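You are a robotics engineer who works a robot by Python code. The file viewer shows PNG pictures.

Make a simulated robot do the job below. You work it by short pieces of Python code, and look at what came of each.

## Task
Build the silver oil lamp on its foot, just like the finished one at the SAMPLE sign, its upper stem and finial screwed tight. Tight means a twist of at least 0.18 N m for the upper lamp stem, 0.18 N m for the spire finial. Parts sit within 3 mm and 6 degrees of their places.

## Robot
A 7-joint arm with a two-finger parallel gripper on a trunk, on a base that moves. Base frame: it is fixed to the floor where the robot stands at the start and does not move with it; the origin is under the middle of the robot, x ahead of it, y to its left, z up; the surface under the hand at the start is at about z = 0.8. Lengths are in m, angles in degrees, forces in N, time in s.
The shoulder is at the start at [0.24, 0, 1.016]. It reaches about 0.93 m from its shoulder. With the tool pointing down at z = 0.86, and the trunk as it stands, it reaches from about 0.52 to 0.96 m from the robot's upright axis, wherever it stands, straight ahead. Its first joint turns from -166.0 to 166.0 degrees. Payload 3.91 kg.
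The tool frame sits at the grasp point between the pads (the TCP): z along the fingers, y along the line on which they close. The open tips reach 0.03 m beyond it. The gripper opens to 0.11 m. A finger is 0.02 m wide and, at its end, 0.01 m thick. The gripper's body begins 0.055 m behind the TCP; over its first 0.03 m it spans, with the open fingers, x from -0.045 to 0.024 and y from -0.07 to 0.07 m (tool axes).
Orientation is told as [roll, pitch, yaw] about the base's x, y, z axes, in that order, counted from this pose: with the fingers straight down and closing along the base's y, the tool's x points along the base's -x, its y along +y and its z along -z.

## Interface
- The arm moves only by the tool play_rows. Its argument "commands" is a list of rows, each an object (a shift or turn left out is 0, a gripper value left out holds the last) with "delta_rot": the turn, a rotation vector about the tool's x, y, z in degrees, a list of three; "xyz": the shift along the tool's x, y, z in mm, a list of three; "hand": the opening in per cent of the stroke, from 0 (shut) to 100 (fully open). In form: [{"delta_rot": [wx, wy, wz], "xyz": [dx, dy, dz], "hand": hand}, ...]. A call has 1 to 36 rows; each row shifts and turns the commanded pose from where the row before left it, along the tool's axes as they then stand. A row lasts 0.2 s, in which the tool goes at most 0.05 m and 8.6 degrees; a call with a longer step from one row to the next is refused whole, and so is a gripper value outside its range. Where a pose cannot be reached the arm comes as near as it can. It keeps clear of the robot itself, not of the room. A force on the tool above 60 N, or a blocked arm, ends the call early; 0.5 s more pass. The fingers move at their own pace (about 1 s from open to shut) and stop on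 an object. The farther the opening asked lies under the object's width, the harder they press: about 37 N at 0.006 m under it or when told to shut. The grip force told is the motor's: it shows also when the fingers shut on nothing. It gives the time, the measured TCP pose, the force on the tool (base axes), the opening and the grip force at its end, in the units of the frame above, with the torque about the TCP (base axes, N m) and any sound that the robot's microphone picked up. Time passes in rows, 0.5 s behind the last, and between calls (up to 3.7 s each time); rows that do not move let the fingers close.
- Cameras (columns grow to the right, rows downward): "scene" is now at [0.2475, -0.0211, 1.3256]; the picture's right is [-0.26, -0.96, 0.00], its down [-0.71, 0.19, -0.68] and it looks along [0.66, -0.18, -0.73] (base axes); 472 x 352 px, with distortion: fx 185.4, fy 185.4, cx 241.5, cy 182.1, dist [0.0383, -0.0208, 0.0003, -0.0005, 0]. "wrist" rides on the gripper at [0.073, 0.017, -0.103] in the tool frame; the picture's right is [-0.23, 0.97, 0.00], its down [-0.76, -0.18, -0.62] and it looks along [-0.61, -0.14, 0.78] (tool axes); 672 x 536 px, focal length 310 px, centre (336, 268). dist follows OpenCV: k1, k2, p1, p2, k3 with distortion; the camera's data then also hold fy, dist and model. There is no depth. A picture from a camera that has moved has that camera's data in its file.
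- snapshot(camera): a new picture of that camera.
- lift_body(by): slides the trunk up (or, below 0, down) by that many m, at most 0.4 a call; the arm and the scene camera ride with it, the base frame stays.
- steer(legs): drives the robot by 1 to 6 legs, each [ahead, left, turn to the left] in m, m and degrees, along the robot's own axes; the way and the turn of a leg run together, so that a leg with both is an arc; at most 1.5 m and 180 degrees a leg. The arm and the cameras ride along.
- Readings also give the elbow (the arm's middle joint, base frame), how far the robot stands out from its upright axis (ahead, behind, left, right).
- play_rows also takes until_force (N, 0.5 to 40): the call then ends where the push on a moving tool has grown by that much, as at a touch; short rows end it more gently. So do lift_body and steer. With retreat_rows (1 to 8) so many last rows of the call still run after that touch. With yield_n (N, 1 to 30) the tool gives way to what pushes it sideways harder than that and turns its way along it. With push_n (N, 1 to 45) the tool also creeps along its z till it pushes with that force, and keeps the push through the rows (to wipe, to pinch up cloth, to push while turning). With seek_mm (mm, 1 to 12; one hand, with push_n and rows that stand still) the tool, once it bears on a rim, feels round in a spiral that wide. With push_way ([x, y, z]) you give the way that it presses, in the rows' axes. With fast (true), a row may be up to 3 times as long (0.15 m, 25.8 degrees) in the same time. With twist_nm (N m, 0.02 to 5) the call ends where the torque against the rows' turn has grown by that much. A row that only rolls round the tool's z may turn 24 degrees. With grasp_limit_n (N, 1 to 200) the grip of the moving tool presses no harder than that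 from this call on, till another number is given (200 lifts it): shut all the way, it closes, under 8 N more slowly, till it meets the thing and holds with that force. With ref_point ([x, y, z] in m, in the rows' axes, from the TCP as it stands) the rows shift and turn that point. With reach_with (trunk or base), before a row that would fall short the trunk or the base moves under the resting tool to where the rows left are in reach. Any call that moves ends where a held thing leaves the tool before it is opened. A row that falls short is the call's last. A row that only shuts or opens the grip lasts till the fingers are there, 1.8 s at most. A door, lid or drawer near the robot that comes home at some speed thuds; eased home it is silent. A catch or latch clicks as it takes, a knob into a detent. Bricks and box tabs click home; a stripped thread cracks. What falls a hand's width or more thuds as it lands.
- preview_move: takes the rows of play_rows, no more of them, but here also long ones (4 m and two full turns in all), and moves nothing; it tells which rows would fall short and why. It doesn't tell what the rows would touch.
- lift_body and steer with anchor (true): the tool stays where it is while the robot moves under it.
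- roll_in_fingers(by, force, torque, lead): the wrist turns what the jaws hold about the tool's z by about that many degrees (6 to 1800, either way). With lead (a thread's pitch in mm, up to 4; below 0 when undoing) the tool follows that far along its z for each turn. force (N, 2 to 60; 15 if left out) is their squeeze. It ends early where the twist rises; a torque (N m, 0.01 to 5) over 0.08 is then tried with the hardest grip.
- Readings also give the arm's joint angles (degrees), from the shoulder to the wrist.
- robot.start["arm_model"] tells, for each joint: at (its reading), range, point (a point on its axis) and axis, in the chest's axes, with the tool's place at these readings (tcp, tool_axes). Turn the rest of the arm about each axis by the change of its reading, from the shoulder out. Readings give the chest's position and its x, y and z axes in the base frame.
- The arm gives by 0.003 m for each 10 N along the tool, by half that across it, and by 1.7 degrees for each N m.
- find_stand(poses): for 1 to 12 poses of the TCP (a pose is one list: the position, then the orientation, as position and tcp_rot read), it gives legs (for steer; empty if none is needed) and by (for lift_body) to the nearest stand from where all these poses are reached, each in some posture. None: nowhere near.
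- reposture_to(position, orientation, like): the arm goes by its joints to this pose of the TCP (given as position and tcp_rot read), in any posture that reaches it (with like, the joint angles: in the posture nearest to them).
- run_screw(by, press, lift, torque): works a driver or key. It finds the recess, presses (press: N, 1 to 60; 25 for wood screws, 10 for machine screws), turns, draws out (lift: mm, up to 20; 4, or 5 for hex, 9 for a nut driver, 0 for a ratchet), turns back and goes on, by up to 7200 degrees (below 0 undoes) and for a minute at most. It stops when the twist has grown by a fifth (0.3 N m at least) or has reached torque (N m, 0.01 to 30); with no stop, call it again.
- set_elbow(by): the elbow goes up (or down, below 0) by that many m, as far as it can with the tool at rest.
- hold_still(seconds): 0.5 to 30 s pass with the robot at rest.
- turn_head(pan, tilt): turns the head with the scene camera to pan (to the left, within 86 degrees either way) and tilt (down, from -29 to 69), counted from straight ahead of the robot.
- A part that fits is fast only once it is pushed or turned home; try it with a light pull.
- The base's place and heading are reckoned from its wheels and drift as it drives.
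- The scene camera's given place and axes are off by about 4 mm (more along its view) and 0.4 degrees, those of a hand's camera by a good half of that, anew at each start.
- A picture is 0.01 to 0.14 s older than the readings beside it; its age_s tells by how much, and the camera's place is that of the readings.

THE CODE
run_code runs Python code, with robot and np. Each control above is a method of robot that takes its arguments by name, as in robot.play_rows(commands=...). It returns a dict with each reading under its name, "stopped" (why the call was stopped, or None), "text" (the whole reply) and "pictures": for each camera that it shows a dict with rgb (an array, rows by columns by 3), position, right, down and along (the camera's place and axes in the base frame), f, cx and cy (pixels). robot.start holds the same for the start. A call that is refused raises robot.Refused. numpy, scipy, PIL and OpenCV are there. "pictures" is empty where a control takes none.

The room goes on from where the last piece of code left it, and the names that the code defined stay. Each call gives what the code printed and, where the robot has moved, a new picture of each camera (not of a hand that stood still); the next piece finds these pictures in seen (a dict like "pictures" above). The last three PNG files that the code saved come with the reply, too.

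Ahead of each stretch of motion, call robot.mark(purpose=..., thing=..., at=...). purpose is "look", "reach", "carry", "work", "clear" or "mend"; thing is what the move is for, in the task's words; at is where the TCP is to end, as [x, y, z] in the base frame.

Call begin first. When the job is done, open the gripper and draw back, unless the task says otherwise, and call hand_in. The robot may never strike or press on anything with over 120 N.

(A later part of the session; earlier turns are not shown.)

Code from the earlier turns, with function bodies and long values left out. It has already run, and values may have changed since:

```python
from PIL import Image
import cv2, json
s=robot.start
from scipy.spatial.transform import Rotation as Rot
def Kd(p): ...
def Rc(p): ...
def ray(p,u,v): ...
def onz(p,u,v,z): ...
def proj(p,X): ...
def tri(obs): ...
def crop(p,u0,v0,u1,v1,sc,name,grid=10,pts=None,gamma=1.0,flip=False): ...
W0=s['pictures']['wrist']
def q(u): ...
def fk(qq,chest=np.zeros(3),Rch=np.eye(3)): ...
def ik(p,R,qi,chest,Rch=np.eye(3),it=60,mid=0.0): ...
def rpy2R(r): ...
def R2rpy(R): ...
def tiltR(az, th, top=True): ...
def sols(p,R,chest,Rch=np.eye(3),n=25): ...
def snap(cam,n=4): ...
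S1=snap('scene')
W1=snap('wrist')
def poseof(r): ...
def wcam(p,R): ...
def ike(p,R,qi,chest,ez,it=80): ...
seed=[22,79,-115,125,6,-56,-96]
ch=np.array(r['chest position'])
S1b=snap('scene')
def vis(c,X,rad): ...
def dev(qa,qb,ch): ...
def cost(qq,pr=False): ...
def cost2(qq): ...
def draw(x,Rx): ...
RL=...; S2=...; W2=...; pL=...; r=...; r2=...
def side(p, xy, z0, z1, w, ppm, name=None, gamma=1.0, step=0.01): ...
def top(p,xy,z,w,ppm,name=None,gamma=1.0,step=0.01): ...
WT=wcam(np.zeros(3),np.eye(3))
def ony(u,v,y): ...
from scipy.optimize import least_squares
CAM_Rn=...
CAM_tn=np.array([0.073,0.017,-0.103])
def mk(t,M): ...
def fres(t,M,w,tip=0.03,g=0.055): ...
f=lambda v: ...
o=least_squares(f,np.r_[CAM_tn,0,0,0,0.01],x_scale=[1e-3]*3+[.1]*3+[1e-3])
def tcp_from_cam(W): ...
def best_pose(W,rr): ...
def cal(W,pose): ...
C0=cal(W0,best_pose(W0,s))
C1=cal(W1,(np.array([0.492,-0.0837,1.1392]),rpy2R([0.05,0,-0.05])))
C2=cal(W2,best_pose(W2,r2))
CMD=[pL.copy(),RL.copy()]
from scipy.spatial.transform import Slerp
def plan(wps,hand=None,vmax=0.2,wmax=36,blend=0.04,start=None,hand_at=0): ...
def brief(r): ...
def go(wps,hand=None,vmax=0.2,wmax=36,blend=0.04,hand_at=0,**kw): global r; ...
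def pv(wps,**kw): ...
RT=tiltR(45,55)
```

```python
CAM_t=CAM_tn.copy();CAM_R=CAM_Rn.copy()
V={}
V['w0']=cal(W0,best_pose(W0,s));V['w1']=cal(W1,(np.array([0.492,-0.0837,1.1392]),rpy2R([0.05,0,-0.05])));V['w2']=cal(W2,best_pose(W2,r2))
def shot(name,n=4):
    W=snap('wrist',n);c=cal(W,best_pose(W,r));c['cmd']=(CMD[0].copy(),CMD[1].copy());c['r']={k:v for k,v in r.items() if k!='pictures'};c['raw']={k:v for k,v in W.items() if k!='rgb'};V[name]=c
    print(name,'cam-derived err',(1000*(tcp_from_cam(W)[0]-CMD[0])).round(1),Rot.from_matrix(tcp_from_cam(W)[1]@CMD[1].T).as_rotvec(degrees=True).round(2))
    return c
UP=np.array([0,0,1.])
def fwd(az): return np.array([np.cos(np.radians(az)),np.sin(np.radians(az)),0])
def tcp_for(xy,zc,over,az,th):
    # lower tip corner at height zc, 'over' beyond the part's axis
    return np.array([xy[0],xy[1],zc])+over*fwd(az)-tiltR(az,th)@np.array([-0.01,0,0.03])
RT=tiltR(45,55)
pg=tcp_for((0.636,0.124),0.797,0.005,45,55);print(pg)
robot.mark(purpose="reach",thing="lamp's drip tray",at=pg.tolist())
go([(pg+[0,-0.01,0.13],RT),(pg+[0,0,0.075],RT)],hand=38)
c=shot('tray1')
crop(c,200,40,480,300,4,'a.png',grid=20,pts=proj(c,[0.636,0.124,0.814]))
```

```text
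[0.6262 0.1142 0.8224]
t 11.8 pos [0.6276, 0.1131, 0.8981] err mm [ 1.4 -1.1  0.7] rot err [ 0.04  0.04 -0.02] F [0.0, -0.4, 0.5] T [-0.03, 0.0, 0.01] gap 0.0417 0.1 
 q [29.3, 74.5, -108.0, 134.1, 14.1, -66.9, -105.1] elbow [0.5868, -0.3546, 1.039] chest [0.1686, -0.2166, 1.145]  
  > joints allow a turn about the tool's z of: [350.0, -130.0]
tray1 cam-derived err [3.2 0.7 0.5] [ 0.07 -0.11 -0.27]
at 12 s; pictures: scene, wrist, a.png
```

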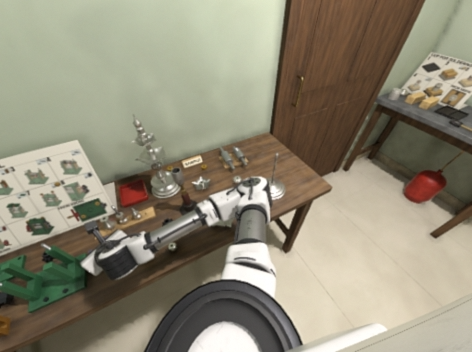

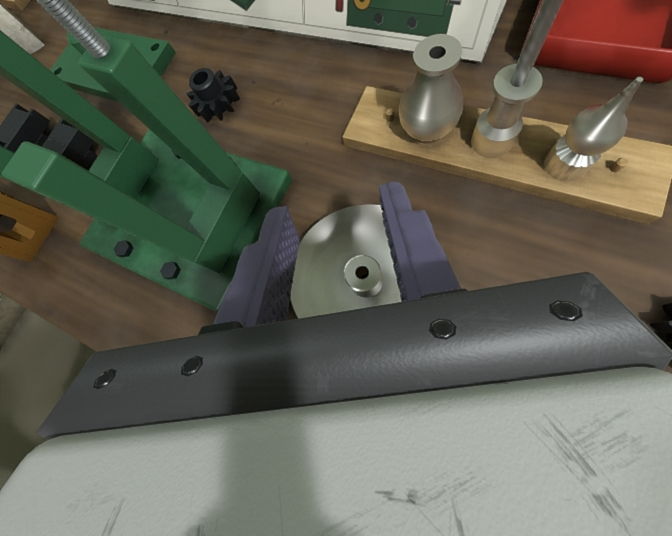

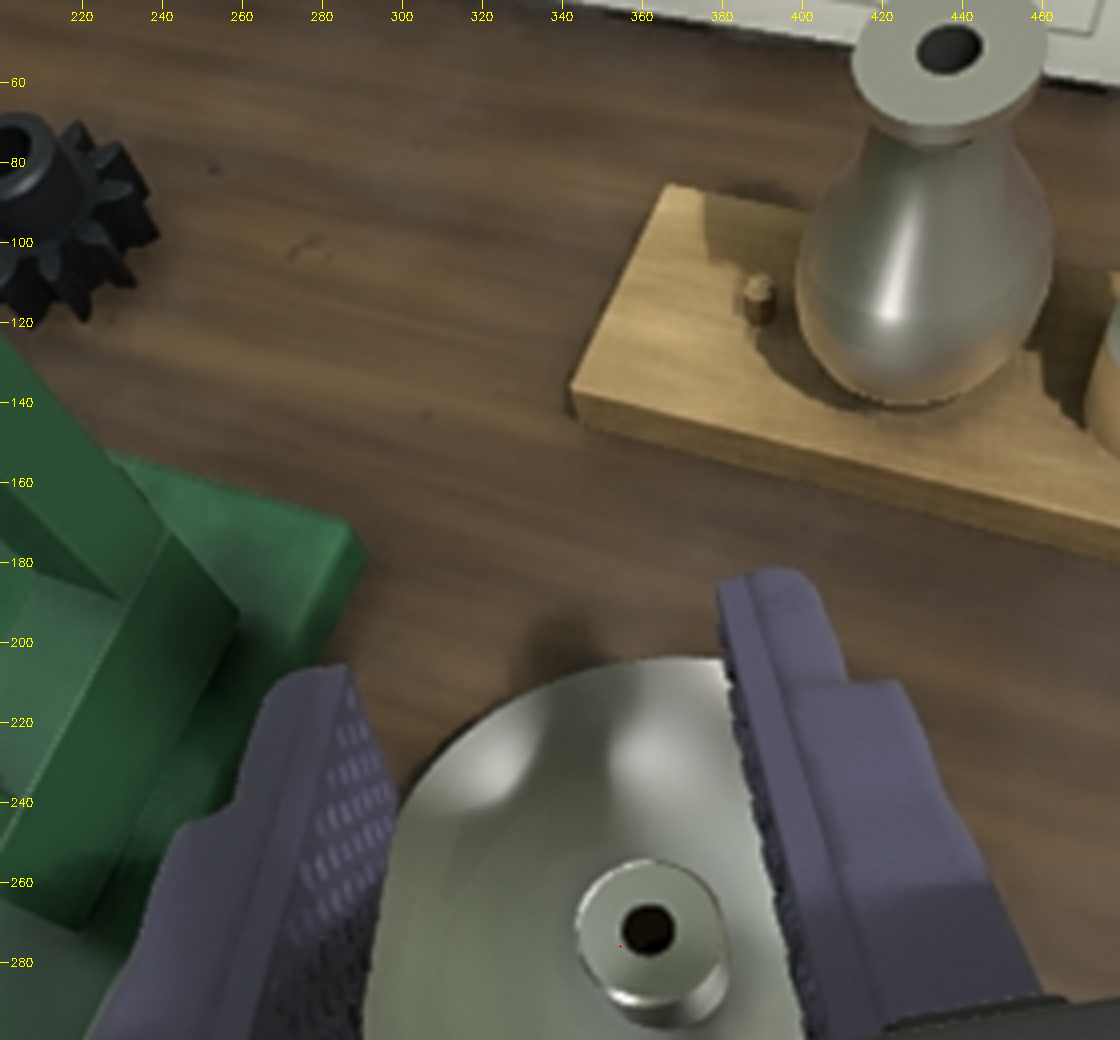

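```python
def blob(c,u,v,rad=10,frac=0.5):
    g=c['rgb'].astype(float).mean(2);u0,v0=int(round(u))-rad,int(round(v))-rad
    pch=cv2.resize(g[v0:v0+2*rad+1,u0:u0+2*rad+1],None,fx=8,fy=8,interpolation=cv2.INTER_CUBIC)
    cy,cx=int((v-v0+.5)*8),int((u-u0+.5)*8)
    th=pch.min()+frac*(np.percentile(pch,70)-pch.min())
    n,lab=cv2.connectedComponents((pch<th).astype(np.uint8));m=(lab==lab[cy,cx]).astype(np.uint8)
    assert lab[cy,cx]>0
    e=cv2.fitEllipse(max(cv2.findContours(m,cv2.RETR_EXTERNAL,cv2.CHAIN_APPROX_NONE)[0],key=len))
    return round((e[0][0]+.5)/8-.5+u0,2),round((e[0][1]+.5)/8-.5+v0,2),round(e[1][0]/8,2),round(e[1][1]/8,2)
def Q(a,b): return (q(a),q(b))
OBS={'tray':{'w0':Q(1063,665),'w1':(501,172.5),'tray1':(361.5,272)},
'vase':{'w0':Q(1159,885),'w2':(98.8,247.3),'tray1':(437,52)},
'bead':{'w0':Q(705,698),'w1':(363.7,186.3)},
'rc1':{'w0':Q(1229,748),'w2':(13.5,287),'tray1':(342.5,136)},
'rc2':{'w0':Q(1255,812),'w2':(64,257.3),'tray1':(366,85.5)},
'rc3':{'w0':Q(909,866),'w1':(415.5,256.5),'tray1':(661,216)},
'rc4':{'w0':Q(945,921),'w1':(424,276.5)},
'fin':{'w0':Q(1005,937),'w1':(463.3,278),'tray1':(639,79)},
'b1':{'w0':Q(1295,454),'tray1':(169,269)},
'b2':{'w0':Q(1408,402),'tray1':(123,247)},
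'g1':{'w0':Q(1181,472),'w1':(563,95),'tray1':(215,309)},
'g2':{'w0':Q(1255,674),'w1':(568,178),'tray1':(287,170)},
}
OBS['b1']['w1']=(615,86)
for k in ('tray','vase','bead'):
    for vn,uv in OBS[k].items():
        b=blob(V[vn],*uv,rad=6 if vn in('w0','w1') else 12);print(k,vn,uv,b);OBS[k][vn]=b[:2]
def sheet(items,name,rad=10,sc=8,cols=8):
    ims=[]
    for lab,vn,(u,v) in items:
        M=np.array([[sc,0,rad*sc-u*sc],[0,sc,rad*sc-v*sc]],float)
        im=cv2.warpAffine((255*(V[vn]['rgb']/255.)**.7).astype(np.uint8),M,(2*rad*sc,2*rad*sc),flags=cv2.INTER_CUBIC)
        cv2.circle(im,(rad*sc,rad*sc),2,(255,0,0),-1);cv2.putText(im,lab+' '+vn,(2,12),0,0.45,(255,255,0),1);ims.append(im)
    while len(ims)%cols: ims.append(0*ims[0])
    Image.fromarray(np.vstack([np.hstack(ims[i:i+cols]) for i in range(0,len(ims),cols)])).save(name)
sheet([(k,vn,uv) for k in OBS for vn,uv in OBS[k].items()],'a.png')
```

```text
tray w0 (354.0, 221.33333333333334) (354.05, 221.92, 4.03, 4.58)
tray w1 (501, 172.5) (501.17, 172.95, 4.42, 6.62)
tray tray1 (361.5, 272) (361.74, 272.23, 12.82, 13.15)
vase w0 (386.0, 294.6666666666667) (386.06, 294.88, 2.67, 4.23)
vase w2 (98.8, 247.3) (98.71, 247.37, 5.93, 12.75)
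vase tray1 (437, 52) (436.96, 51.95, 11.6, 16.19)
bead w0 (234.66666666666666, 232.33333333333334) (234.63, 232.69, 3.11, 4.7)
bead w1 (363.7, 186.3) (363.79, 186.51, 4.75, 5.08)
at 12 s; pictures: a.png
```

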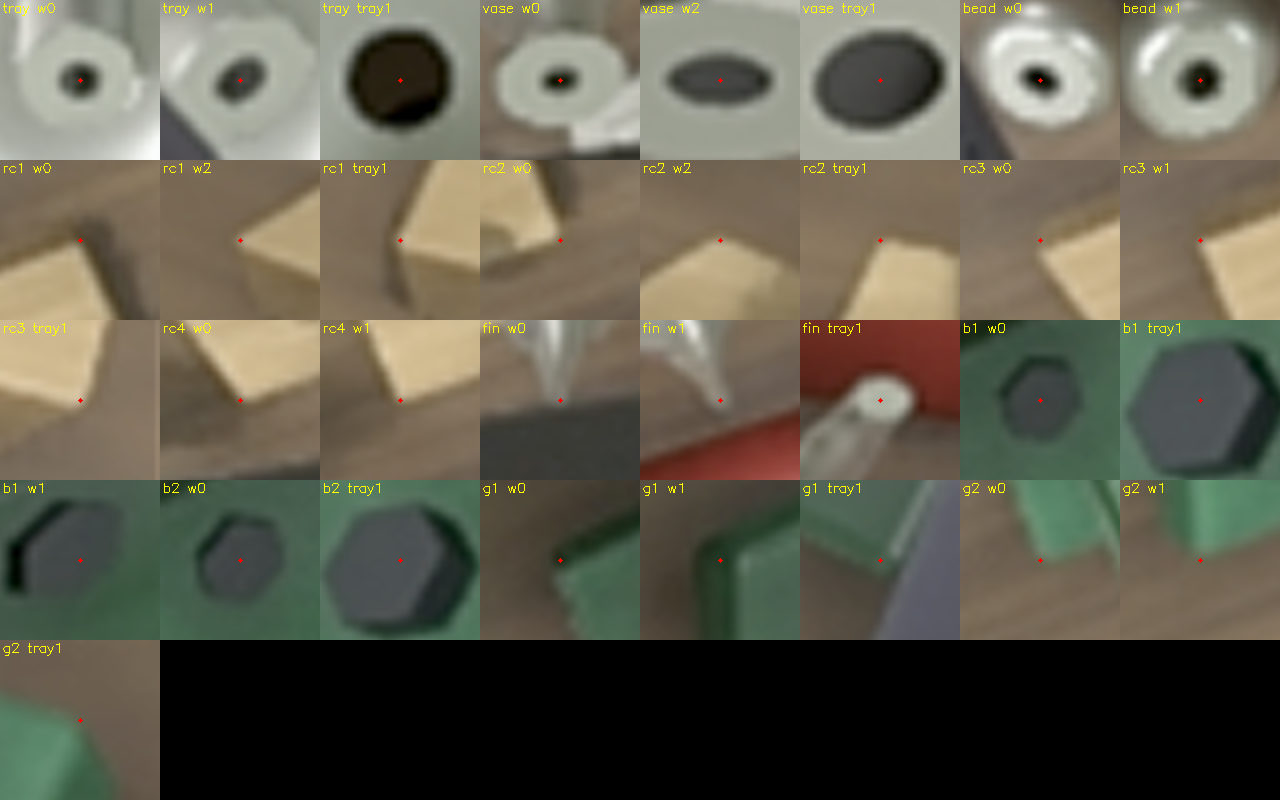

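```python
def nudge(k,vn,du,dv): OBS[k][vn]=(OBS[k][vn][0]+du/8,OBS[k][vn][1]+dv/8)
nudge('rc1','w0',1,-2);nudge('rc2','w0',1,-3);nudge('rc2','w2',0,-2);nudge('rc2','tray1',2,-2);nudge('rc3','w0',-3,8);nudge('rc3','w1',-3,2);nudge('rc3','tray1',4,2);nudge('rc4','w0',3,5);nudge('rc4','w1',0,5)
nudge('fin','w0',-2,-3);nudge('fin','w1',0,2);nudge('fin','tray1',3,-2)
nudge('b1','w0',2,3);nudge('b1','tray1',-7,4);nudge('b1','w1',-6,-9);nudge('b2','w0',4,1);nudge('b2','tray1',-14,6)
nudge('g1','w0',-3,10);nudge('g1','w1',18,-3);nudge('g1','tray1',8,-3);nudge('g2','w0',2,4);nudge('g2','w1',-3,-3);nudge('g2','tray1',-8,12)
def BA(pr=True,sig_t=0.003,sig_r=0.3):
    global CAM_t,CAM_R,PTS
    vs=sorted({v for o in OBS.values() for v in o});ks=[k for k in OBS if len(OBS[k])>1]
    X0=np.array([tri([(V[v],*uv) for v,uv in OBS[k].items()])[0] for k in ks])
    def cams(x):
        t=CAM_tn+x[:3]*sig_t;M=Rot.from_rotvec(x[3:6]*sig_r,degrees=True).as_matrix()@CAM_Rn;C={}
        for i,v in enumerate(vs):
            d=x[6+6*i:12+6*i];p,R=V[v]['pose']
            st=np.array([.004,.004,.0007]) if v=='w0' else .0006;sr=np.array([.08,.08,.4]) if v=='w0' else .08
            p=p+d[:3]*st;R=Rot.from_rotvec(d[3:]*sr,degrees=True).as_matrix()@R;C[v]=(p+R@t,R@M,p,R)
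        return t,M,C
    n=6+6*len(vs)
    def f(x):
        t,M,C=cams(x);X=X0+x[n:].reshape(-1,3)*1e-3;o=[]
        for k,Xk in zip(ks,X):
            for v,uv in OBS[k].items():
                y=(Xk-C[v][0])@C[v][1];o+=[(309.6*y[0]/y[2]+335.5-uv[0])/.4,(309.6*y[1]/y[2]+267.5-uv[1])/.4]
        return np.r_[o,x[:n]]
    o=least_squares(f,np.zeros(n+3*len(ks)),loss='soft_l1',f_scale=2)
    CAM_t,CAM_R,C=cams(o.x);sd=np.sqrt(np.diag(np.linalg.inv(o.jac.T@o.jac)))
    for v in V:
        if v in C: V[v].update(mk(C[v][0],C[v][1]));V[v]['fit']=C[v][2:]
        else: V[v].update(wcam(*V[v]['pose']))
        V[v]['cx']=335.5;V[v]['cy']=267.5
    PTS=dict(zip(ks,X0+o.x[n:].reshape(-1,3)*1e-3))
    print('cam t',CAM_t,'+-',sd[:3]*sig_t,'rot',o.x[3:6]*sig_r,'+-',sd[3:6]*sig_r,'rms px',np.sqrt((o.fun[:-n]**2).mean())*.4,'max',np.abs(o.fun[:-n]).max()*.4)
    if pr is True:
        for i,v in enumerate(vs): print(v,o.x[6+6*i:12+6*i].round(1))
    for i,k in enumerate(ks):
        if pr is True or (pr and k in pr): print(k,PTS[k],sd[n+3*i:n+3*i+3].round(1),{v:(proj(V[v],PTS[k])[0]-uv).round(1).tolist() for v,uv in OBS[k].items()})
def wcam(p,R):
    M=R@CAM_R;return dict(position=p+R@CAM_t,right=M[:,0],down=M[:,1],along=M[:,2],f=309.6,cx=335.5,cy=267.5)
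BA()
```

```text
cam t [ 0.0687  0.0175 -0.101 ] +- [0.0012 0.0011 0.0013] rot [ 0.1458 -0.1252  0.2453] +- [0.1473 0.176  0.1513] rms px 0.27853572559048073 max 1.2176129457515685
tray1 [-0.3 -0.1 -0.2  0.4  0.4 -0.4]
w0 [ 0.  -1.4  0.1 -0.4 -0.1  0.1]
w1 [-0.1  0.2 -0.  -0.1 -0.1  0.5]
w2 [ 0.3  0.   0.1  0.2 -0.2 -0.2]
tray [0.6373 0.117  0.8238] [1.2 0.9 2.2] {'w0': [-0.2, -0.0], 'w1': [-0.1, -0.1], 'tray1': [-0.1, -0.1]}
vase [0.7568 0.1452 0.8701] [1.7 1.1 2. ] {'w0': [0.0, -0.4], 'w2': [-0.0, 0.1], 'tray1': [0.0, -0.1]}
bead [ 0.6142 -0.0712  0.8217] [1.6 0.9 2.6] {'w0': [-0.0, -0.0], 'w1': [0.0, 0.0]}
rc1 [0.7201 0.1978 0.8088] [1.4 1.3 2.3] {'w0': [0.1, 0.4], 'w2': [0.1, -0.0], 'tray1': [-0.2, 0.2]}
rc2 [0.7679 0.2088 0.8097] [1.7 1.5 2.5] {'w0': [-0.0, -0.4], 'w2': [-0.0, -0.2], 'tray1': [0.1, -0.0]}
rc3 [ 0.7689 -0.0074  0.8076] [1.8 0.8 2.2] {'w0': [0.4, 0.2], 'w1': [-0.1, -0.0], 'tray1': [0.0, 0.1]}
rc4 [0.8152 0.0042 0.8128] [2.8 1.  3. ] {'w0': [-0.0, -0.1], 'w1': [0.0, 0.1]}
fin [0.7741 0.0532 0.8755] [2.  0.8 1.9] {'w0': [-0.3, 1.2], 'w1': [0.1, 0.1], 'tray1': [-0.1, 0.1]}
b1 [0.5583 0.2393 0.8178] [1.  1.2 2. ] {'w0': [0.0, -0.1], 'tray1': [-0.2, -0.2], 'w1': [-0.5, -0.1]}
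b2 [0.5468 0.288  0.8173] [1.1 1.3 2. ] {'w0': [-0.1, -0.1], 'tray1': [-0.0, -0.1]}
g1 [0.5583 0.1895 0.8122] [1.  1.1 2. ] {'w0': [0.9, 0.2], 'w1': [0.4, 0.2], 'tray1': [0.3, 0.6]}
g2 [0.6705 0.2138 0.8149] [1.2 1.4 2.3] {'w0': [-0.5, -0.3], 'w1': [0.2, -0.3], 'tray1': [0.1, -0.3]}
at 12 s; pictures: none, as the robot has not moved
```

```python
pg=tcp_for((0.6370,0.1170),0.809,0.005,45,55);print(pg)
robot.mark(purpose="reach",thing="lamp's drip tray",at=pg.tolist())
go([(pg,RT)],vmax=0.1)
c=shot('tray2')
uv=proj(c,PTS['tray'])[0];b=blob(c,*uv,rad=18);print(uv,b)
OBS['tray']['tray2']=b[:2]
crop(c,200,100,480,330,4,'a.png',grid=20,pts=[uv])
it=[(k,'tray2',proj(c,X)[0]) for k,X in PTS.items()];it=[i for i in it if 0<i[2][0]<672 and 0<i[2][1]<340];print(it);sheet(it,'b.png',rad=16,sc=6,cols=4)
```

```text
[0.6272 0.1072 0.8344]
t 13.4 pos [0.626, 0.1068, 0.8351] err mm [-1.2 -0.4  0.7] rot err [ 0.04  0.04 -0.02] F [0.3, 0.1, -0.5] T [0.0, -0.01, -0.01] gap 0.0417 0.0 
 q [31.5, 69.4, -116.1, 129.7, 4.5, -62.2, -103.9] elbow [0.5699, -0.3648, 1.0043] chest [0.1686, -0.2166, 1.1447]  
  > joints allow a turn about the tool's z of: [350.0, -130.0]
tray2 cam-derived err [-0.4 -0.5  1.6] [ 0.11  0.09 -0.25]
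[335.4593 224.9266] (334.54, 228.05, 17.31, 19.19)
[('tray', 'tray2', array([335.4593, 224.9266])), ('rc1', 'tray2', array([317.1053,  59.6188])), ('b1', 'tray2', array([ 84.4491, 230.6863])), ('b2', 'tray2', array([ 30.2456, 205.4639])), ('g1', 'tray2', array([144.1929, 282.0362])), ('g2', 'tray2', array([242.4467, 103.1847]))]
at 13 s; pictures: scene, wrist, a.png, b.png
```

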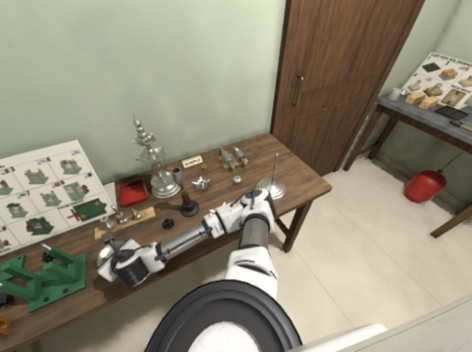

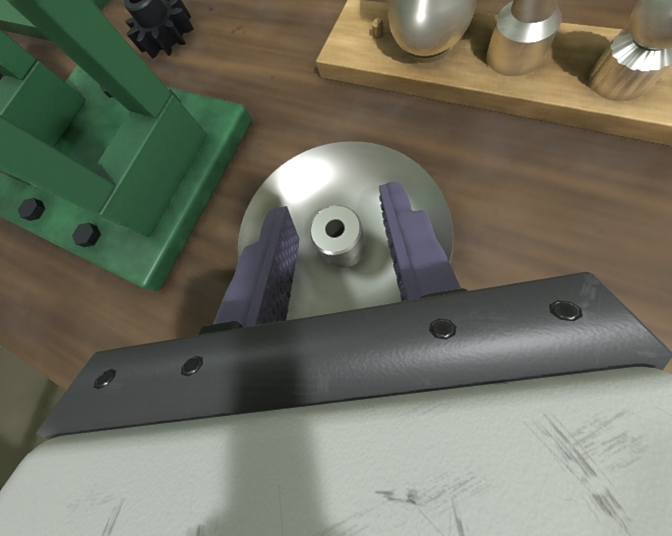

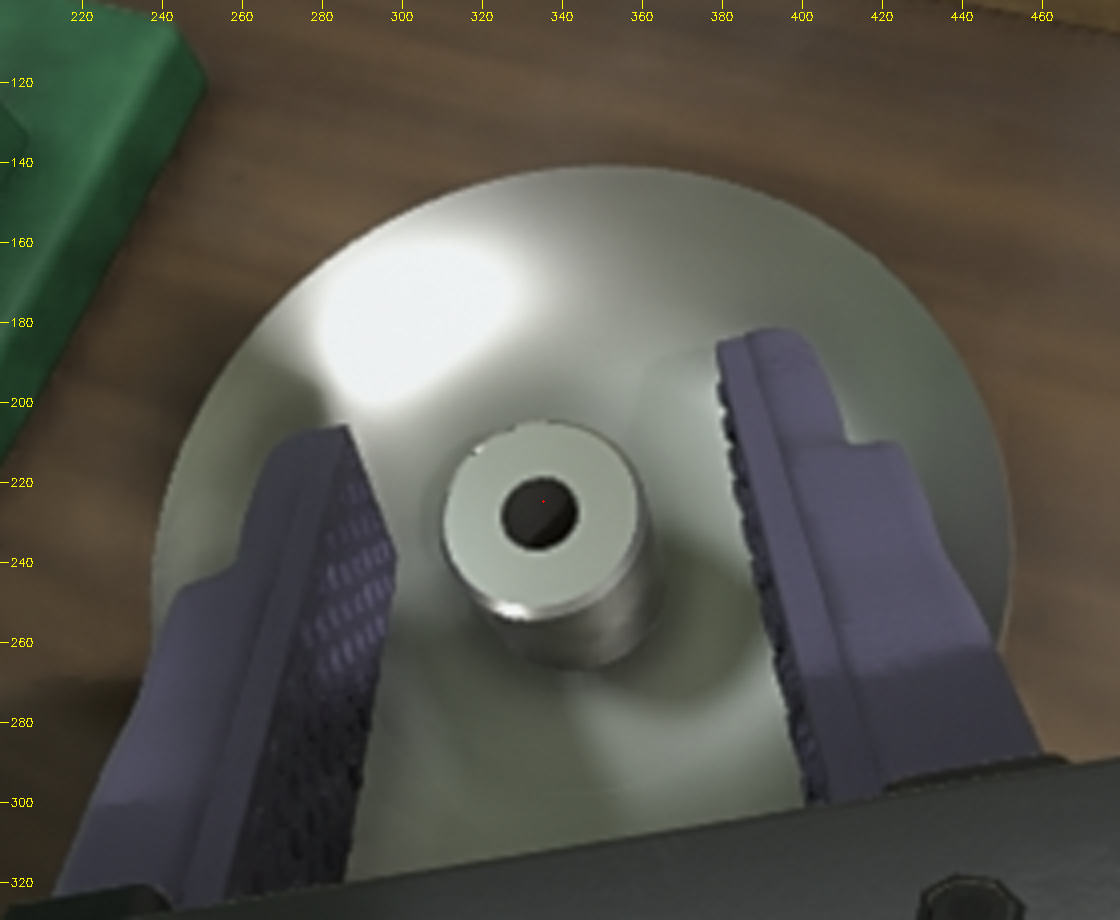

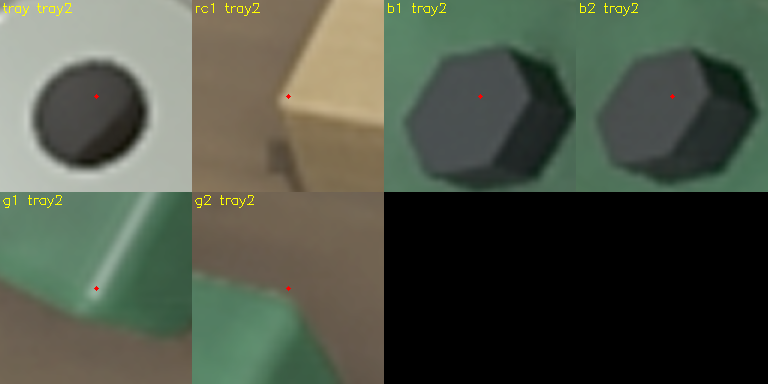

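```python
for k,(du,dv) in {'rc1':(-9,6),'b1':(-12,13),'b2':(-18,11),'g1':(-6,14),'g2':(0,15)}.items():
    uv=proj(c,PTS[k])[0];OBS[k]['tray2']=(uv[0]+du/6,uv[1]+dv/6)
for v in ('tray1','tray2'): V[v]['pose']=V[v]['cmd']
V['w2']['pose']=(pL,RL)
def shot(name,n=4):
    W=snap('wrist',n);c=cal(W,(CMD[0].copy(),CMD[1].copy()));c['meas']=best_pose(W,r);c['r']={k:v for k,v in r.items() if k!='pictures'};V[name]=c
    print(name,'cam-derived err',(1000*(tcp_from_cam(W)[0]-CMD[0])).round(1),Rot.from_matrix(tcp_from_cam(W)[1]@CMD[1].T).as_rotvec(degrees=True).round(2))
    return c
BA()
G=RT.T@(PTS['tray']-V['tray2']['fit'][0]);print('hub in tool',G)
def grip(h,n=1,**kw):
    global r
    r=robot.play_rows(commands=[{"hand":float(h)}]*n,**kw);brief(r);return r
if abs(G[1])<0.003:
    grip(0,2)
    c=shot('tray3');print(blob(c,334.5,228,rad=18))
    crop(c,200,100,480,330,4,'a.png',grid=20)
```

```text
cam t [ 0.0707  0.0176 -0.103 ] +- [0.0011 0.001  0.0013] rot [ 0.211  -0.1465  0.2058] +- [0.145  0.1632 0.1298] rms px 0.2841495499467516 max 1.2804973617828068
tray1 [ 1.2 -0.3 -0.4  0.7  0.1 -0.8]
tray2 [-1.3  0.2  0.2 -0.1  0.1 -0.1]
w0 [ 0.  -1.4  0.  -0.4 -0.1  0.3]
w1 [-0.   0.2  0.2 -0.2 -0.3  0.8]
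w2 [ 0.1  0.   0.1  0.1 -0.  -0. ]
tray [0.6355 0.1168 0.8254] [1.2 0.9 1.9] {'w0': [-0.2, -0.0], 'w1': [-0.1, -0.0], 'tray1': [-0.0, -0.1], 'tray2': [-0.0, 0.0]}
vase [0.754  0.1449 0.8729] [1.6 1.1 1.8] {'w0': [-0.2, -0.3], 'w2': [0.0, 0.1], 'tray1': [-0.0, -0.1]}
bead [ 0.6125 -0.0715  0.8238] [1.5 0.8 2.5] {'w0': [-0.0, -0.1], 'w1': [0.0, 0.1]}
rc1 [0.7175 0.1974 0.8116] [1.3 1.2 1.9] {'w0': [0.0, 0.5], 'w2': [-0.0, -0.0], 'tray1': [-0.4, 0.0], 'tray2': [0.2, 0.1]}
rc2 [0.7652 0.2086 0.8122] [1.6 1.4 2.2] {'w0': [-0.1, -0.4], 'w2': [-0.0, -0.1], 'tray1': [0.1, -0.1]}
rc3 [ 0.7679 -0.0074  0.8091] [1.8 0.8 2.1] {'w0': [0.5, 0.3], 'w1': [-0.0, 0.1], 'tray1': [0.0, 0.2]}
rc4 [0.8137 0.0042 0.8146] [2.8 1.  2.9] {'w0': [-0.0, -0.1], 'w1': [0.0, 0.1]}
fin [0.7727 0.0533 0.8773] [2.  0.8 1.8] {'w0': [-0.2, 1.3], 'w1': [0.2, 0.2], 'tray1': [-0.1, 0.2]}
b1 [0.5561 0.2388 0.8197] [0.9 1.1 1.6] {'w0': [-0.0, -0.0], 'tray1': [-0.1, -0.3], 'w1': [-0.4, -0.2], 'tray2': [-0.0, 0.0]}
b2 [0.5443 0.2873 0.8196] [1.  1.2 1.7] {'w0': [-0.2, -0.1], 'tray1': [-0.3, -0.1], 'tray2': [0.1, -0.0]}
g1 [0.5563 0.1893 0.8136] [0.9 1.  1.6] {'w0': [1.0, 0.1], 'w1': [0.3, 0.2], 'tray1': [0.6, 0.4], 'tray2': [-0.2, 0.1]}
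g2 [0.6688 0.2142 0.8156] [1.1 1.2 1.8] {'w0': [-0.3, -0.5], 'w1': [0.1, -0.5], 'tray1': [0.6, -0.2], 'tray2': [-0.2, -0.1]}
hub in tool [ 0.     -0.0003  0.0159]
t 14.6 pos [0.626, 0.107, 0.8348] err mm [-1.2 -0.2  0.4] rot err [ 0.  -0.  -0.1] F [0.5, -0.4, -1.0] T [0.01, -0.02, -0.01] gap 0.0231 37.3 
 q [31.5, 69.3, -116.1, 129.7, 4.4, -62.3, -103.9] elbow [0.5699, -0.3648, 1.0043] chest [0.1686, -0.2166, 1.1447]  
  > mean force: [0.12, -0.44, -0.01]
  > joints allow a turn about the tool's z of: [350.0, -130.0]
tray3 cam-derived err [-0.4 -0.4  1.4] [ 0.1   0.05 -0.27]
(336.68, 227.82, 17.35, 19.31)
at 15 s; pictures: scene, wrist, a.png
```

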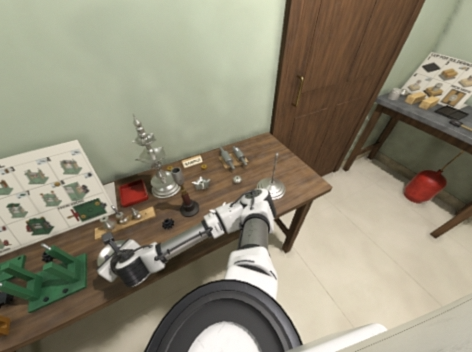

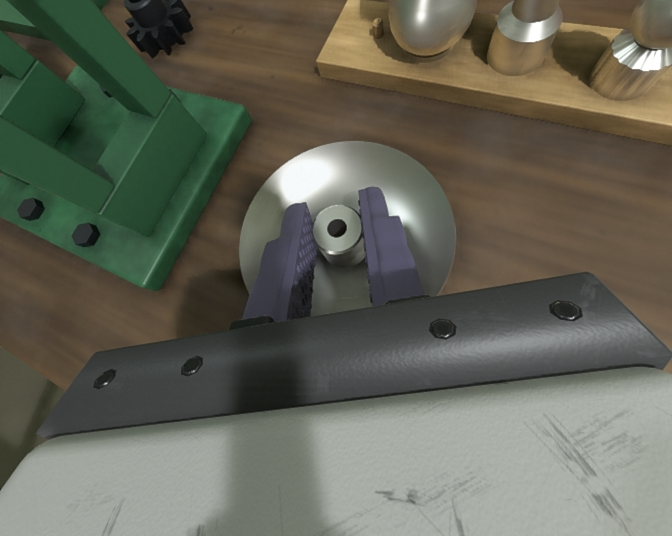

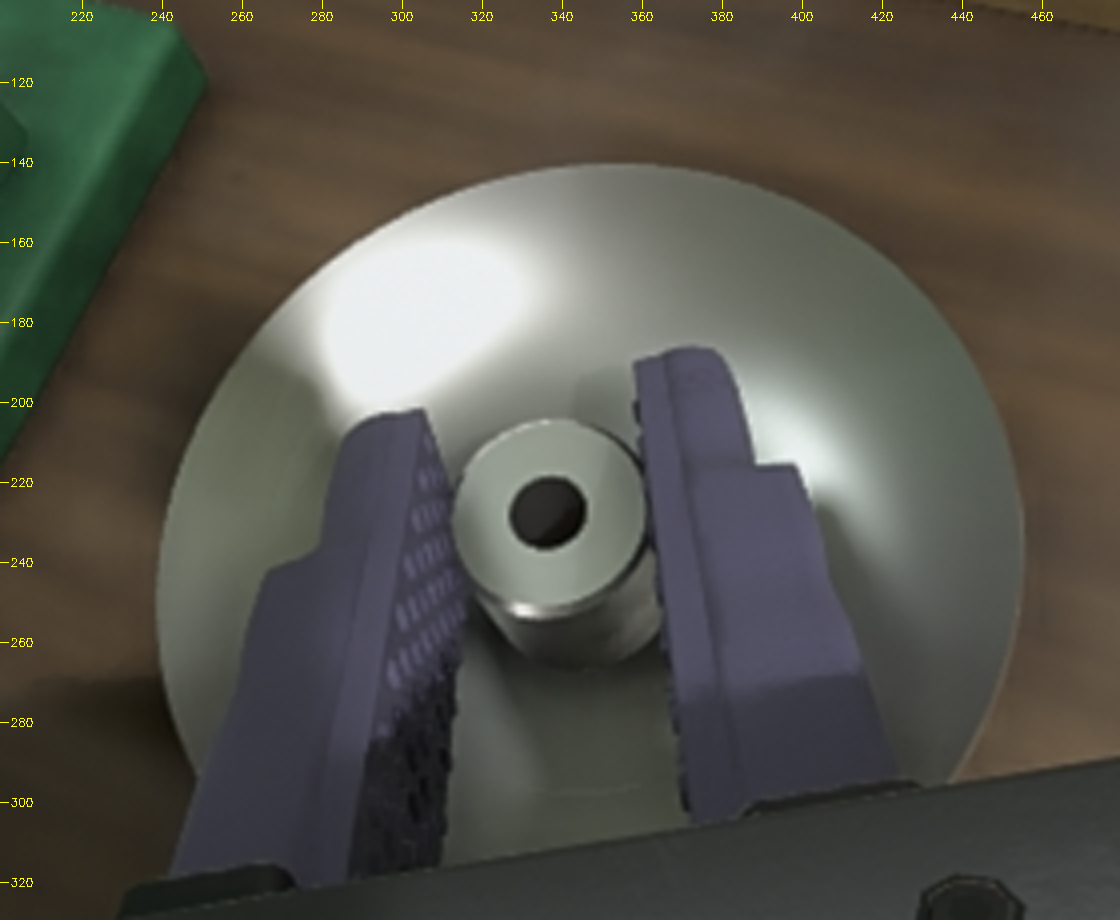

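```python
def fkr(rr): return fk(rr['joint angles'],np.array(rr['chest position']),np.array(rr['chest axes']).T)[:2]
for v in ('tray1','tray2','tray3'): print(v,1000*(fkr(V[v]['r'])[0]-V[v]['pose'][0]))
print('rod',tri([(S1,282.3,121.5),(S1b,276.5,152.7),(V['w0'],q(10),q(1292))]), onz(V['w0'],q(215),q(1038),0.837))
ROD=np.array([0.783,-0.512,1.012])
def at(X,R,G): return np.array(X)-R@G
pA=at(ROD+0.13*fwd(112)+0.07*UP,RT,G);print(pA)
print(proj(wcam(pA,RT),[ROD,ROD-0.175*UP]))
wps=[(pg+[0.005,0,0.09],RT),((0.675,0.03,1.06),RT),((0.70,-0.1,1.10),RT),((0.705,-0.25,1.10),RT),(pA,RT)]
pv(wps+[(at(ROD+0.04*UP,RT,G),RT),(at(ROD-0.15*UP,RT,G),RT)],vmax=0.22)
```

```text
tray1 [ 0.5056  0.3976 -0.583 ]
tray2 [-0.7502  0.7759 -0.154 ]
tray3 [-0.8233  0.8489 -0.2072]
rod (array([ 0.7848, -0.5166,  1.0105]), [0.0008, 0.0009, 0.0004]) [ 0.787  -0.5205  0.837 ]
[ 0.7252 -0.4009  1.0911]
[[580.0922 317.4001]
 [490.9907 335.139 ]]
25 would fall short: row 13, 14, 15, 16, 17, 18, 19, 20, 21 (row 13: joint 7 at its end (1 is at the shoulder); short by 0.032 m and 1.0 degrees; another posture of the arm reaches the last pose; with reach_with the robot looks for a place from which the rows are in reach)
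at 15 s; pictures: scene, wrist
```

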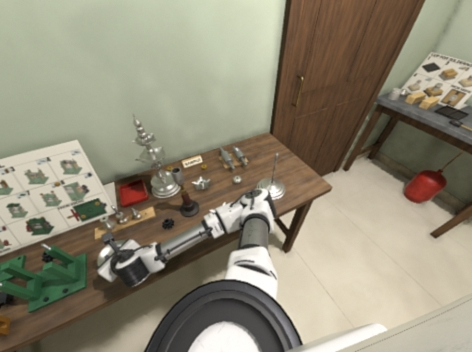

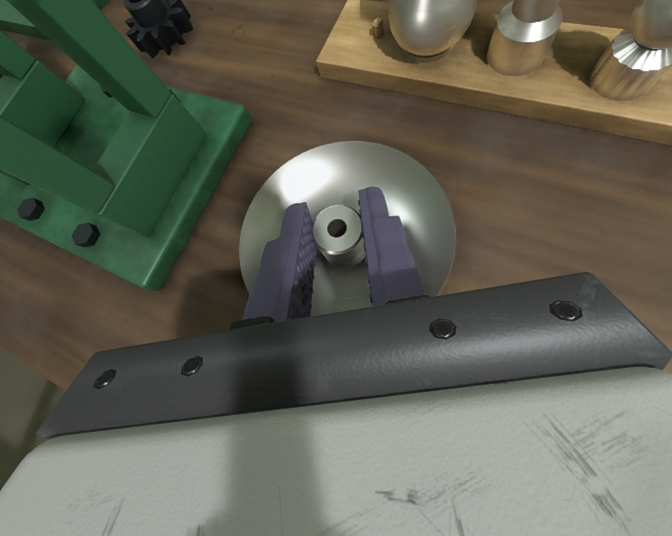

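```python
ch=np.array(r['chest position'])
ROD=np.array([0.785,-0.517,1.011])
for az in (-30,0,20,45,70,90):
    for ez in (0.95,1.05,1.15,1.25,1.32):
        o=[]
        for z in (1.06,0.96,0.865):
            R=tiltR(az,55);qq,e,el=ike(at([*ROD[:2],z],R,G),R,[85,90,-100,105,45,-45,-140],ch,ez);o.append(str(qq.round().astype(int))+('!' if e>1e-3 else ''))
        print(az,ez,*o)
```

```text
-30 0.95 [  77   54  -56  120   27  -92 -144] [  89   56  -79  120   23  -77 -133] [  94   58  -95  116   15  -65 -123]
-30 1.05 [  87   73  -73  120   38  -81 -126] [  91   75  -90  120   28  -69 -116] [  91   76 -105  116   17  -60 -103]
-30 1.15 [  90   90  -83  120   44  -70 -113] [  90   92 -100  120   31  -60  -99] [  84   93 -116  116   17  -54  -82]
-30 1.25 [ 91 107 -93 120  48 -57 -99] [  85  109 -112  120   31  -51  -81] [  72  111 -132  116   14  -48  -56]
-30 1.32 [  89  120 -102  120   49  -47  -89] [  77  122 -123  120   28  -44  -63] [  51  124 -157  116    7  -44  -25]
0 0.95 [  84   54  -52  114   57  -79 -176] [  96   56  -75  113   56  -60 -174] [ 101   57  -91  109   52  -45 -173]
0 1.05 [  95   73  -72  114   67  -60 -165] [  99   75  -89  113   61  -44 -161] [  99   76 -103  109   50  -30 -153]
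0 1.15 [  99   90  -84  114   74  -43 -157] [  98   92 -100  113   61  -29 -147] [  93   93 -116  109   31  -17 -118]
0 1.25 [  99  108  -95  114   80  -26 -151] [  93  109 -113  113   44  -14 -116] [  80  111 -134  109  -29  -17  -40]
0 1.32 [  96  121 -105  114   83  -13 -145] [  84  122 -127  113  -21  -10  -40] [  54  124 -165  109  -52  -35    6]
20 0.95 [  79   53  -43  103   74  -84 -200] [  93   55  -68  103   80  -65 -205] [  98   57  -84   98   84  -50 -212]
20 1.05 [  93   73  -69  103   92  -61 -197] [  98   74  -86  103   95  -45 -204] [  97   76 -100   98  101  -31 -213]
20 1.15 [  98   90  -84  103  109  -43 -202] [  97   92 -100  103  115  -28 -211] [  92   93 -116   98  140  -15 -237]
20 1.25 [  97  108  -98  103  137  -28 -218] [  91  109 -116  103  167  -16 -250] [  78  111 -138   98   57   19 -138]
20 1.32 [  94  121 -111  103  175  -22 -248] [  81  123 -134  103  228  -21 -301] [  36  124 -193   99  102   57 -150]!
45 0.95 [  50   52   -3   85   68 -115 -230] [  80   54  -51   84   92  -86 -234] [  86   55  -70   80  100  -74 -244]
45 1.05 [  84   72  -62   85  110  -79 -229] [  89   74  -80   84  119  -65 -240] [  89   75  -96   80  129  -55 -254]
45 1.15 [  90   90  -84   85  135  -63 -240] [  89   92 -101   84  146  -52 -255] [  83   93 -118   80  166  -45 -275]
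45 1.25 [  89  108 -105   85  165  -53 -258] [  82  110 -124   84  185  -47 -280] [  63  112 -157   80  224  -52 -310]
45 1.32 [  82  122 -125   85  194  -53 -277] [  62  124 -159   84  226  -57 -305] [  44  123 -186   82  255  -64 -327]!
70 0.95 [  44   56    4   63   71 -131 -244]! [  53   54  -13   61   75 -120 -258]! [  60   53  -31   55   82 -109 -269]
70 1.05 [  67   71  -43   61  105 -108 -250] [  74   73  -70   61  120  -94 -262] [  74   75  -89   55  132  -84 -276]
70 1.15 [  76   90  -83   61  142  -90 -262] [  75   92 -104   61  155  -80 -277] [  67   94 -130   55  178  -75 -295]
70 1.25 [  73  110 -118   61  177  -83 -281] [  60  112 -151   61  203  -80 -302] [  50  111 -172   57  222  -78 -319]!
70 1.32 [  46  124 -180   61  228  -93 -307] [  48  122 -176   63  225  -83 -315]! [  52  119 -169   62  223  -72 -323]!
90 0.95 [  46   62   -7   44   84 -139 -253]! [  40   59   10   42   53 -139 -276]! [  45   58   -8   33   58 -126 -290]!
90 1.05 [  44   72   -4   39   69 -137 -270]! [  51   70  -27   34   81 -125 -282] [  45   69  -12   17   57 -120 -300]
90 1.15 [  60   90  -78   35  134 -115 -279] [  58   93 -118   34  164 -104 -297] [  40   94 -191   29  229 -104 -321]!
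90 1.25 [  43  112 -180   36  221 -113 -310]! [  48  108 -166   40  207 -101 -314]! [  46  106 -172   39  211  -92 -323]!
90 1.32 [  47  120 -170   42  213 -106 -311]! [  45  117 -174   45  214  -96 -320]! [  46  115 -172   46  213  -86 -327]!
at 15 s; pictures: none, as the robot has not moved
```

```python
RF=tiltR(-30,55)
for d,a,h in [(0.17,112,0.06),(0.19,118,0.06),(0.10,135,0.04),(0.09,150,0.04),(0.13,150,0.04)]:
    pA=at(ROD+d*fwd(a)+h*UP,RF,G);print(pA,proj(wcam(pA,RF),[ROD,ROD-0.175*UP]).round().tolist(),ike(pA,RF,[85,90,-100,105,45,-45,-140],ch,1.05)[0].round())
pA=at(ROD+0.17*fwd(112)+0.06*UP,RF,G)
wps=[(pg+[0.01,0,0.09],RT),((0.70,0.03,1.07),tiltR(28,55)),((0.745,-0.12,1.11),tiltR(5,55)),(pA,RF)]
for p_,R_ in wps: print(ike(p_,R_,seed,ch,1.05)[0].round())
pv(wps+[(at(ROD+0.04*UP,RF,G),RF),(at(ROD-0.15*UP,RF,G),RF)],vmax=0.22)
```

```text
[ 0.7099 -0.3531  1.0801] [[471.0, 58.0], [440.0, 186.0]] [  76.   73.  -73.  141.   34. -106. -108.]
[ 0.6844 -0.3429  1.0801] [[456.0, 32.0], [432.0, 168.0]] [  77.   73.  -72.  146.   36. -109. -106.]
[ 0.7028 -0.44    1.0601] [[366.0, 108.0], [381.0, 219.0]] [  92.   73.  -77.  138.   36.  -90. -116.]
[ 0.6956 -0.4657  1.0601] [[329.0, 126.0], [360.0, 228.0]] [  96.   73.  -77.  137.   38.  -86. -119.]
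[ 0.661  -0.4457  1.0601] [[322.0, 79.0], [355.0, 199.0]] [ 100.   74.  -77.  144.   39.  -89. -117.]
[  31.   76. -104.  135.   20.  -67. -108.]
[  34.   73.  -75.  137.   38.  -89. -118.]
[  46.   72.  -66.  137.   39. -101. -118.]
[  76.   73.  -73.  141.   34. -106. -108.]
26 every row is in reach
at 15 s; pictures: scene, wrist
```

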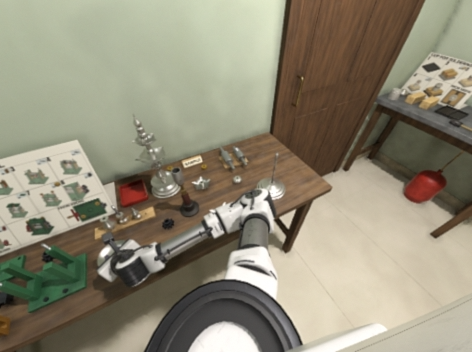

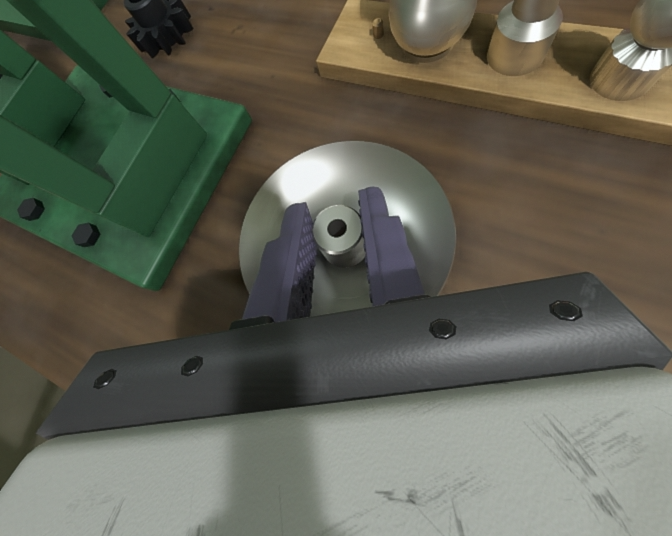

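```python
def shot(name,n=4):
    W=snap('wrist',n);m=best_pose(W,r);c=cal(W,(0.4*CMD[0]+0.6*m[0],CMD[1].copy()));c['cmd']=(CMD[0].copy(),CMD[1].copy());c['meas']=m;c['r']={k:v for k,v in r.items() if k!='pictures'};V[name]=c
    print(name,'cam-derived err',(1000*(tcp_from_cam(W)[0]-CMD[0])).round(1),Rot.from_matrix(tcp_from_cam(W)[1]@CMD[1].T).as_rotvec(degrees=True).round(2),'fk err',(1000*(fkr(r)[0]-CMD[0])).round(1))
    return c
V['tray1']['pose']=(V['tray1']['pose'][0]+0.6*np.array([.0023,-.0002,.0006]),RT)
V['tray2']['pose']=(V['tray2']['pose'][0]+0.6*np.array([-.0008,-.0004,.0011]),RT)
RA=tiltR(-20,55);pA=at(ROD+0.16*fwd(98)+0.06*UP,RA,G);print(proj(wcam(pA,RA),[ROD,ROD-0.175*UP]))
wps[-1]=(pA,RA)
robot.mark(purpose="carry",thing="drip tray onto the lamp foot's rod",at=at([*ROD[:2],0.863],RF,G).tolist())
go(wps,vmax=0.2)
c=shot('rodA');print(blob(c,336.7,228,rad=18))
crop(c,380,0,620,260,5,'a.png',pts=proj(c,[ROD,ROD-0.175*UP]))
```

```text
[[554.9102 112.4222]
 [483.2157 222.8446]]
t 18.9 pos [0.7498, -0.3538, 1.0806] err mm [-0.6  0.5  0.5] rot err [-0.05  0.02 -0.08] F [0.8, -0.5, -0.8] T [0.02, 0.04, 0.0] gap 0.0231 36.8 
 q [80.4, 86.1, -78.8, 135.8, 42.5, -84.4, -107.1] elbow [0.3611, -0.5649, 1.1286] chest [0.1687, -0.2166, 1.1452]  
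  > joints allow a turn about the tool's z of: [360.0, -80.0]
rodA cam-derived err [-0.1  1.8  0.3] [-0.15  0.03 -0.1 ] fk err [-0.9  2.  -0.7]
(336.73, 227.69, 17.08, 19.01)
at 19 s; pictures: scene, wrist, a.png
```

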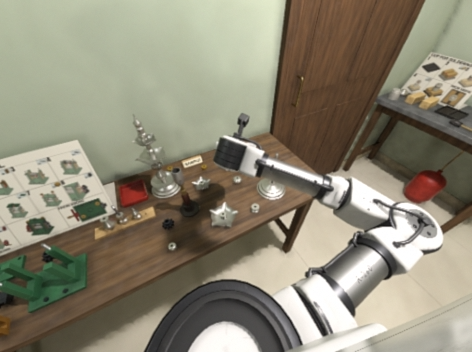

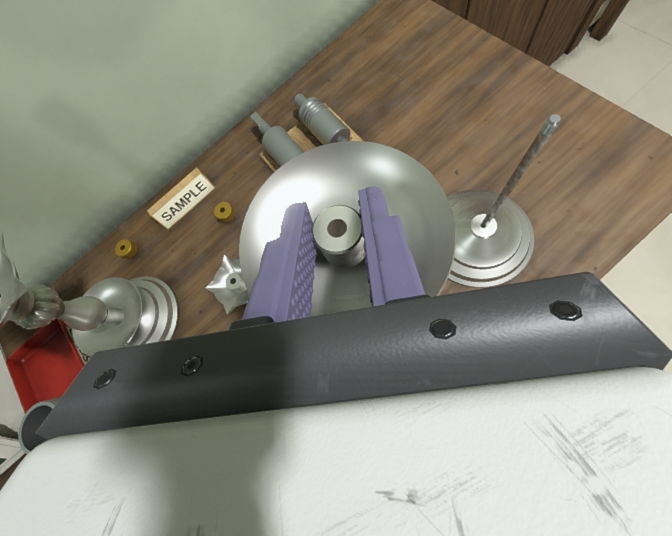

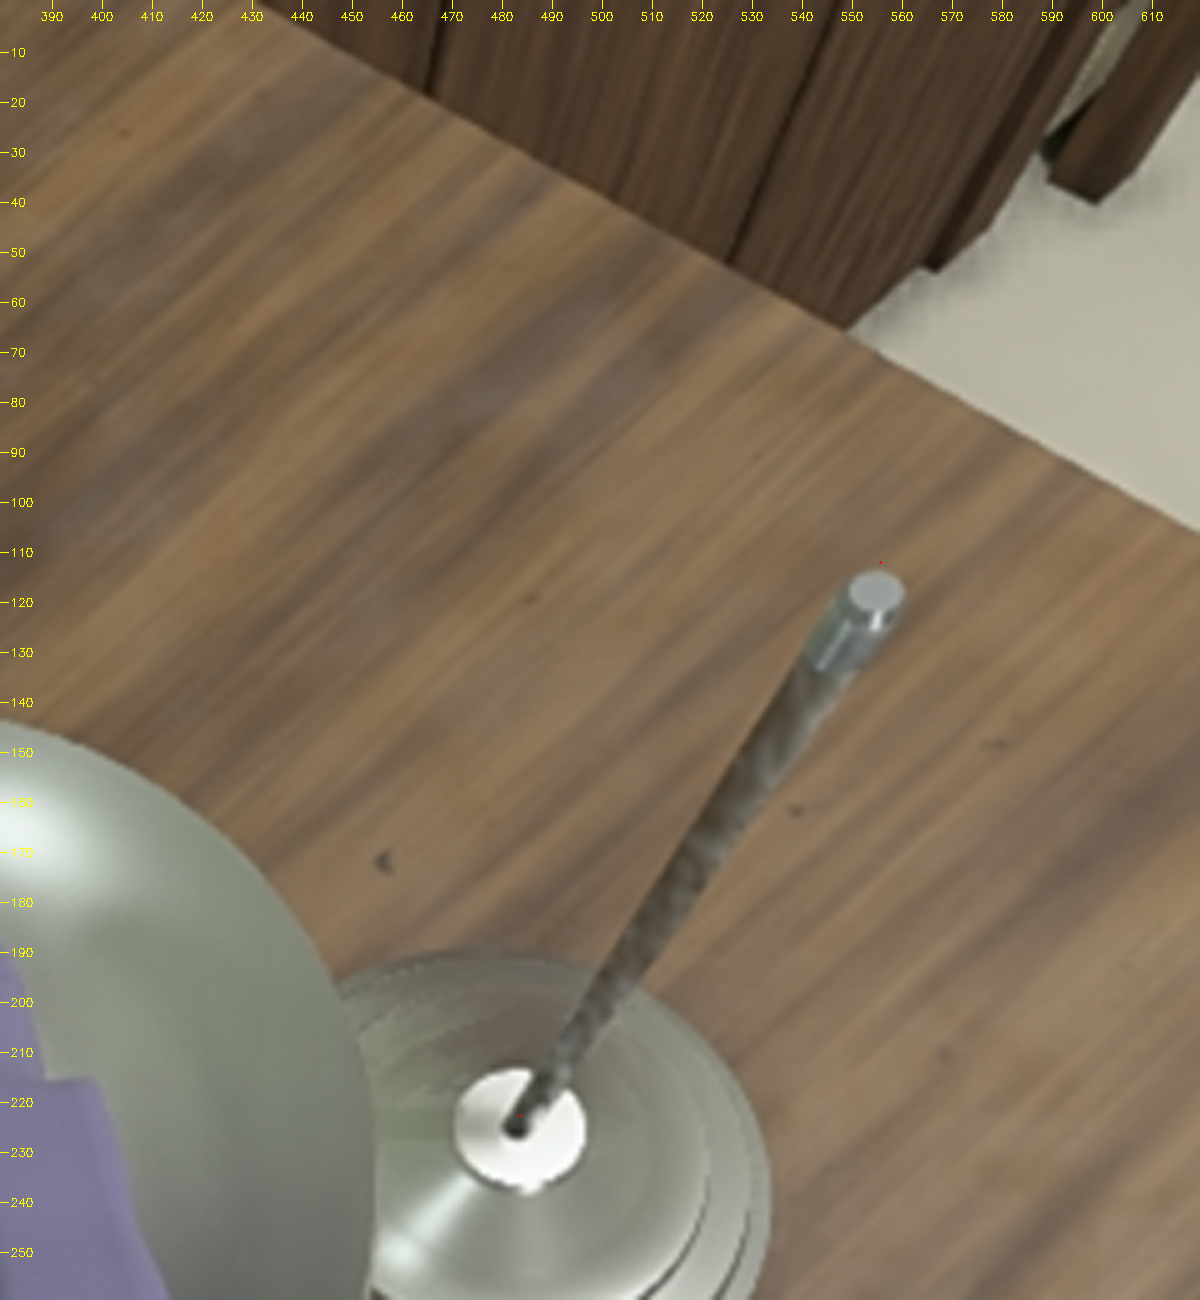

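```python
OBS['rod']={'rodA':(554.4,118.0),'w0':Q(12,1291)};OBS['rodb']={'rodA':(483.3,225.3)}
for d in (0.075,0.08,0.085,0.09,0.095):
    pB=at(ROD+d*fwd(115)+0.042*UP,RF,G);uv=proj(wcam(pB,RF),ROD)[0];print(d,uv,np.hypot(*(uv-[347,245])))
    if np.hypot(*(uv-[347,245]))>125: break
go([(pB,RF)],vmax=0.12)
c=shot('rodB');u,v=uv.astype(int)
crop(c,u-60,v-60,u+60,v+60,8,'a.png',pts=[uv])
```

```text
0.075 [403.401  149.0896] 111.26487384444698
0.08 [406.8117 142.4155] 118.74774645290186
0.085 [410.1952 135.7945] 126.17234090122535
t 20.6 pos [0.7375, -0.4343, 1.0624] err mm [-0.1 -0.7  0.3] rot err [0.1  0.06 0.28] F [-0.4, 0.4, -1.4] T [0.0, 0.02, 0.02] gap 0.0231 36.7 
 q [88.2, 84.2, -81.4, 133.2, 39.2, -83.4, -107.4] elbow [0.3167, -0.5774, 1.1138] chest [0.1686, -0.2167, 1.1452]  
  > joints allow a turn about the tool's z of: [360.0, -80.0]
rodB cam-derived err [ 0.8 -1.9 -0.5] [-0.    0.05  0.17] fk err [-1.1 -0.3 -1.1]
at 21 s; pictures: scene, wrist, a.png
```

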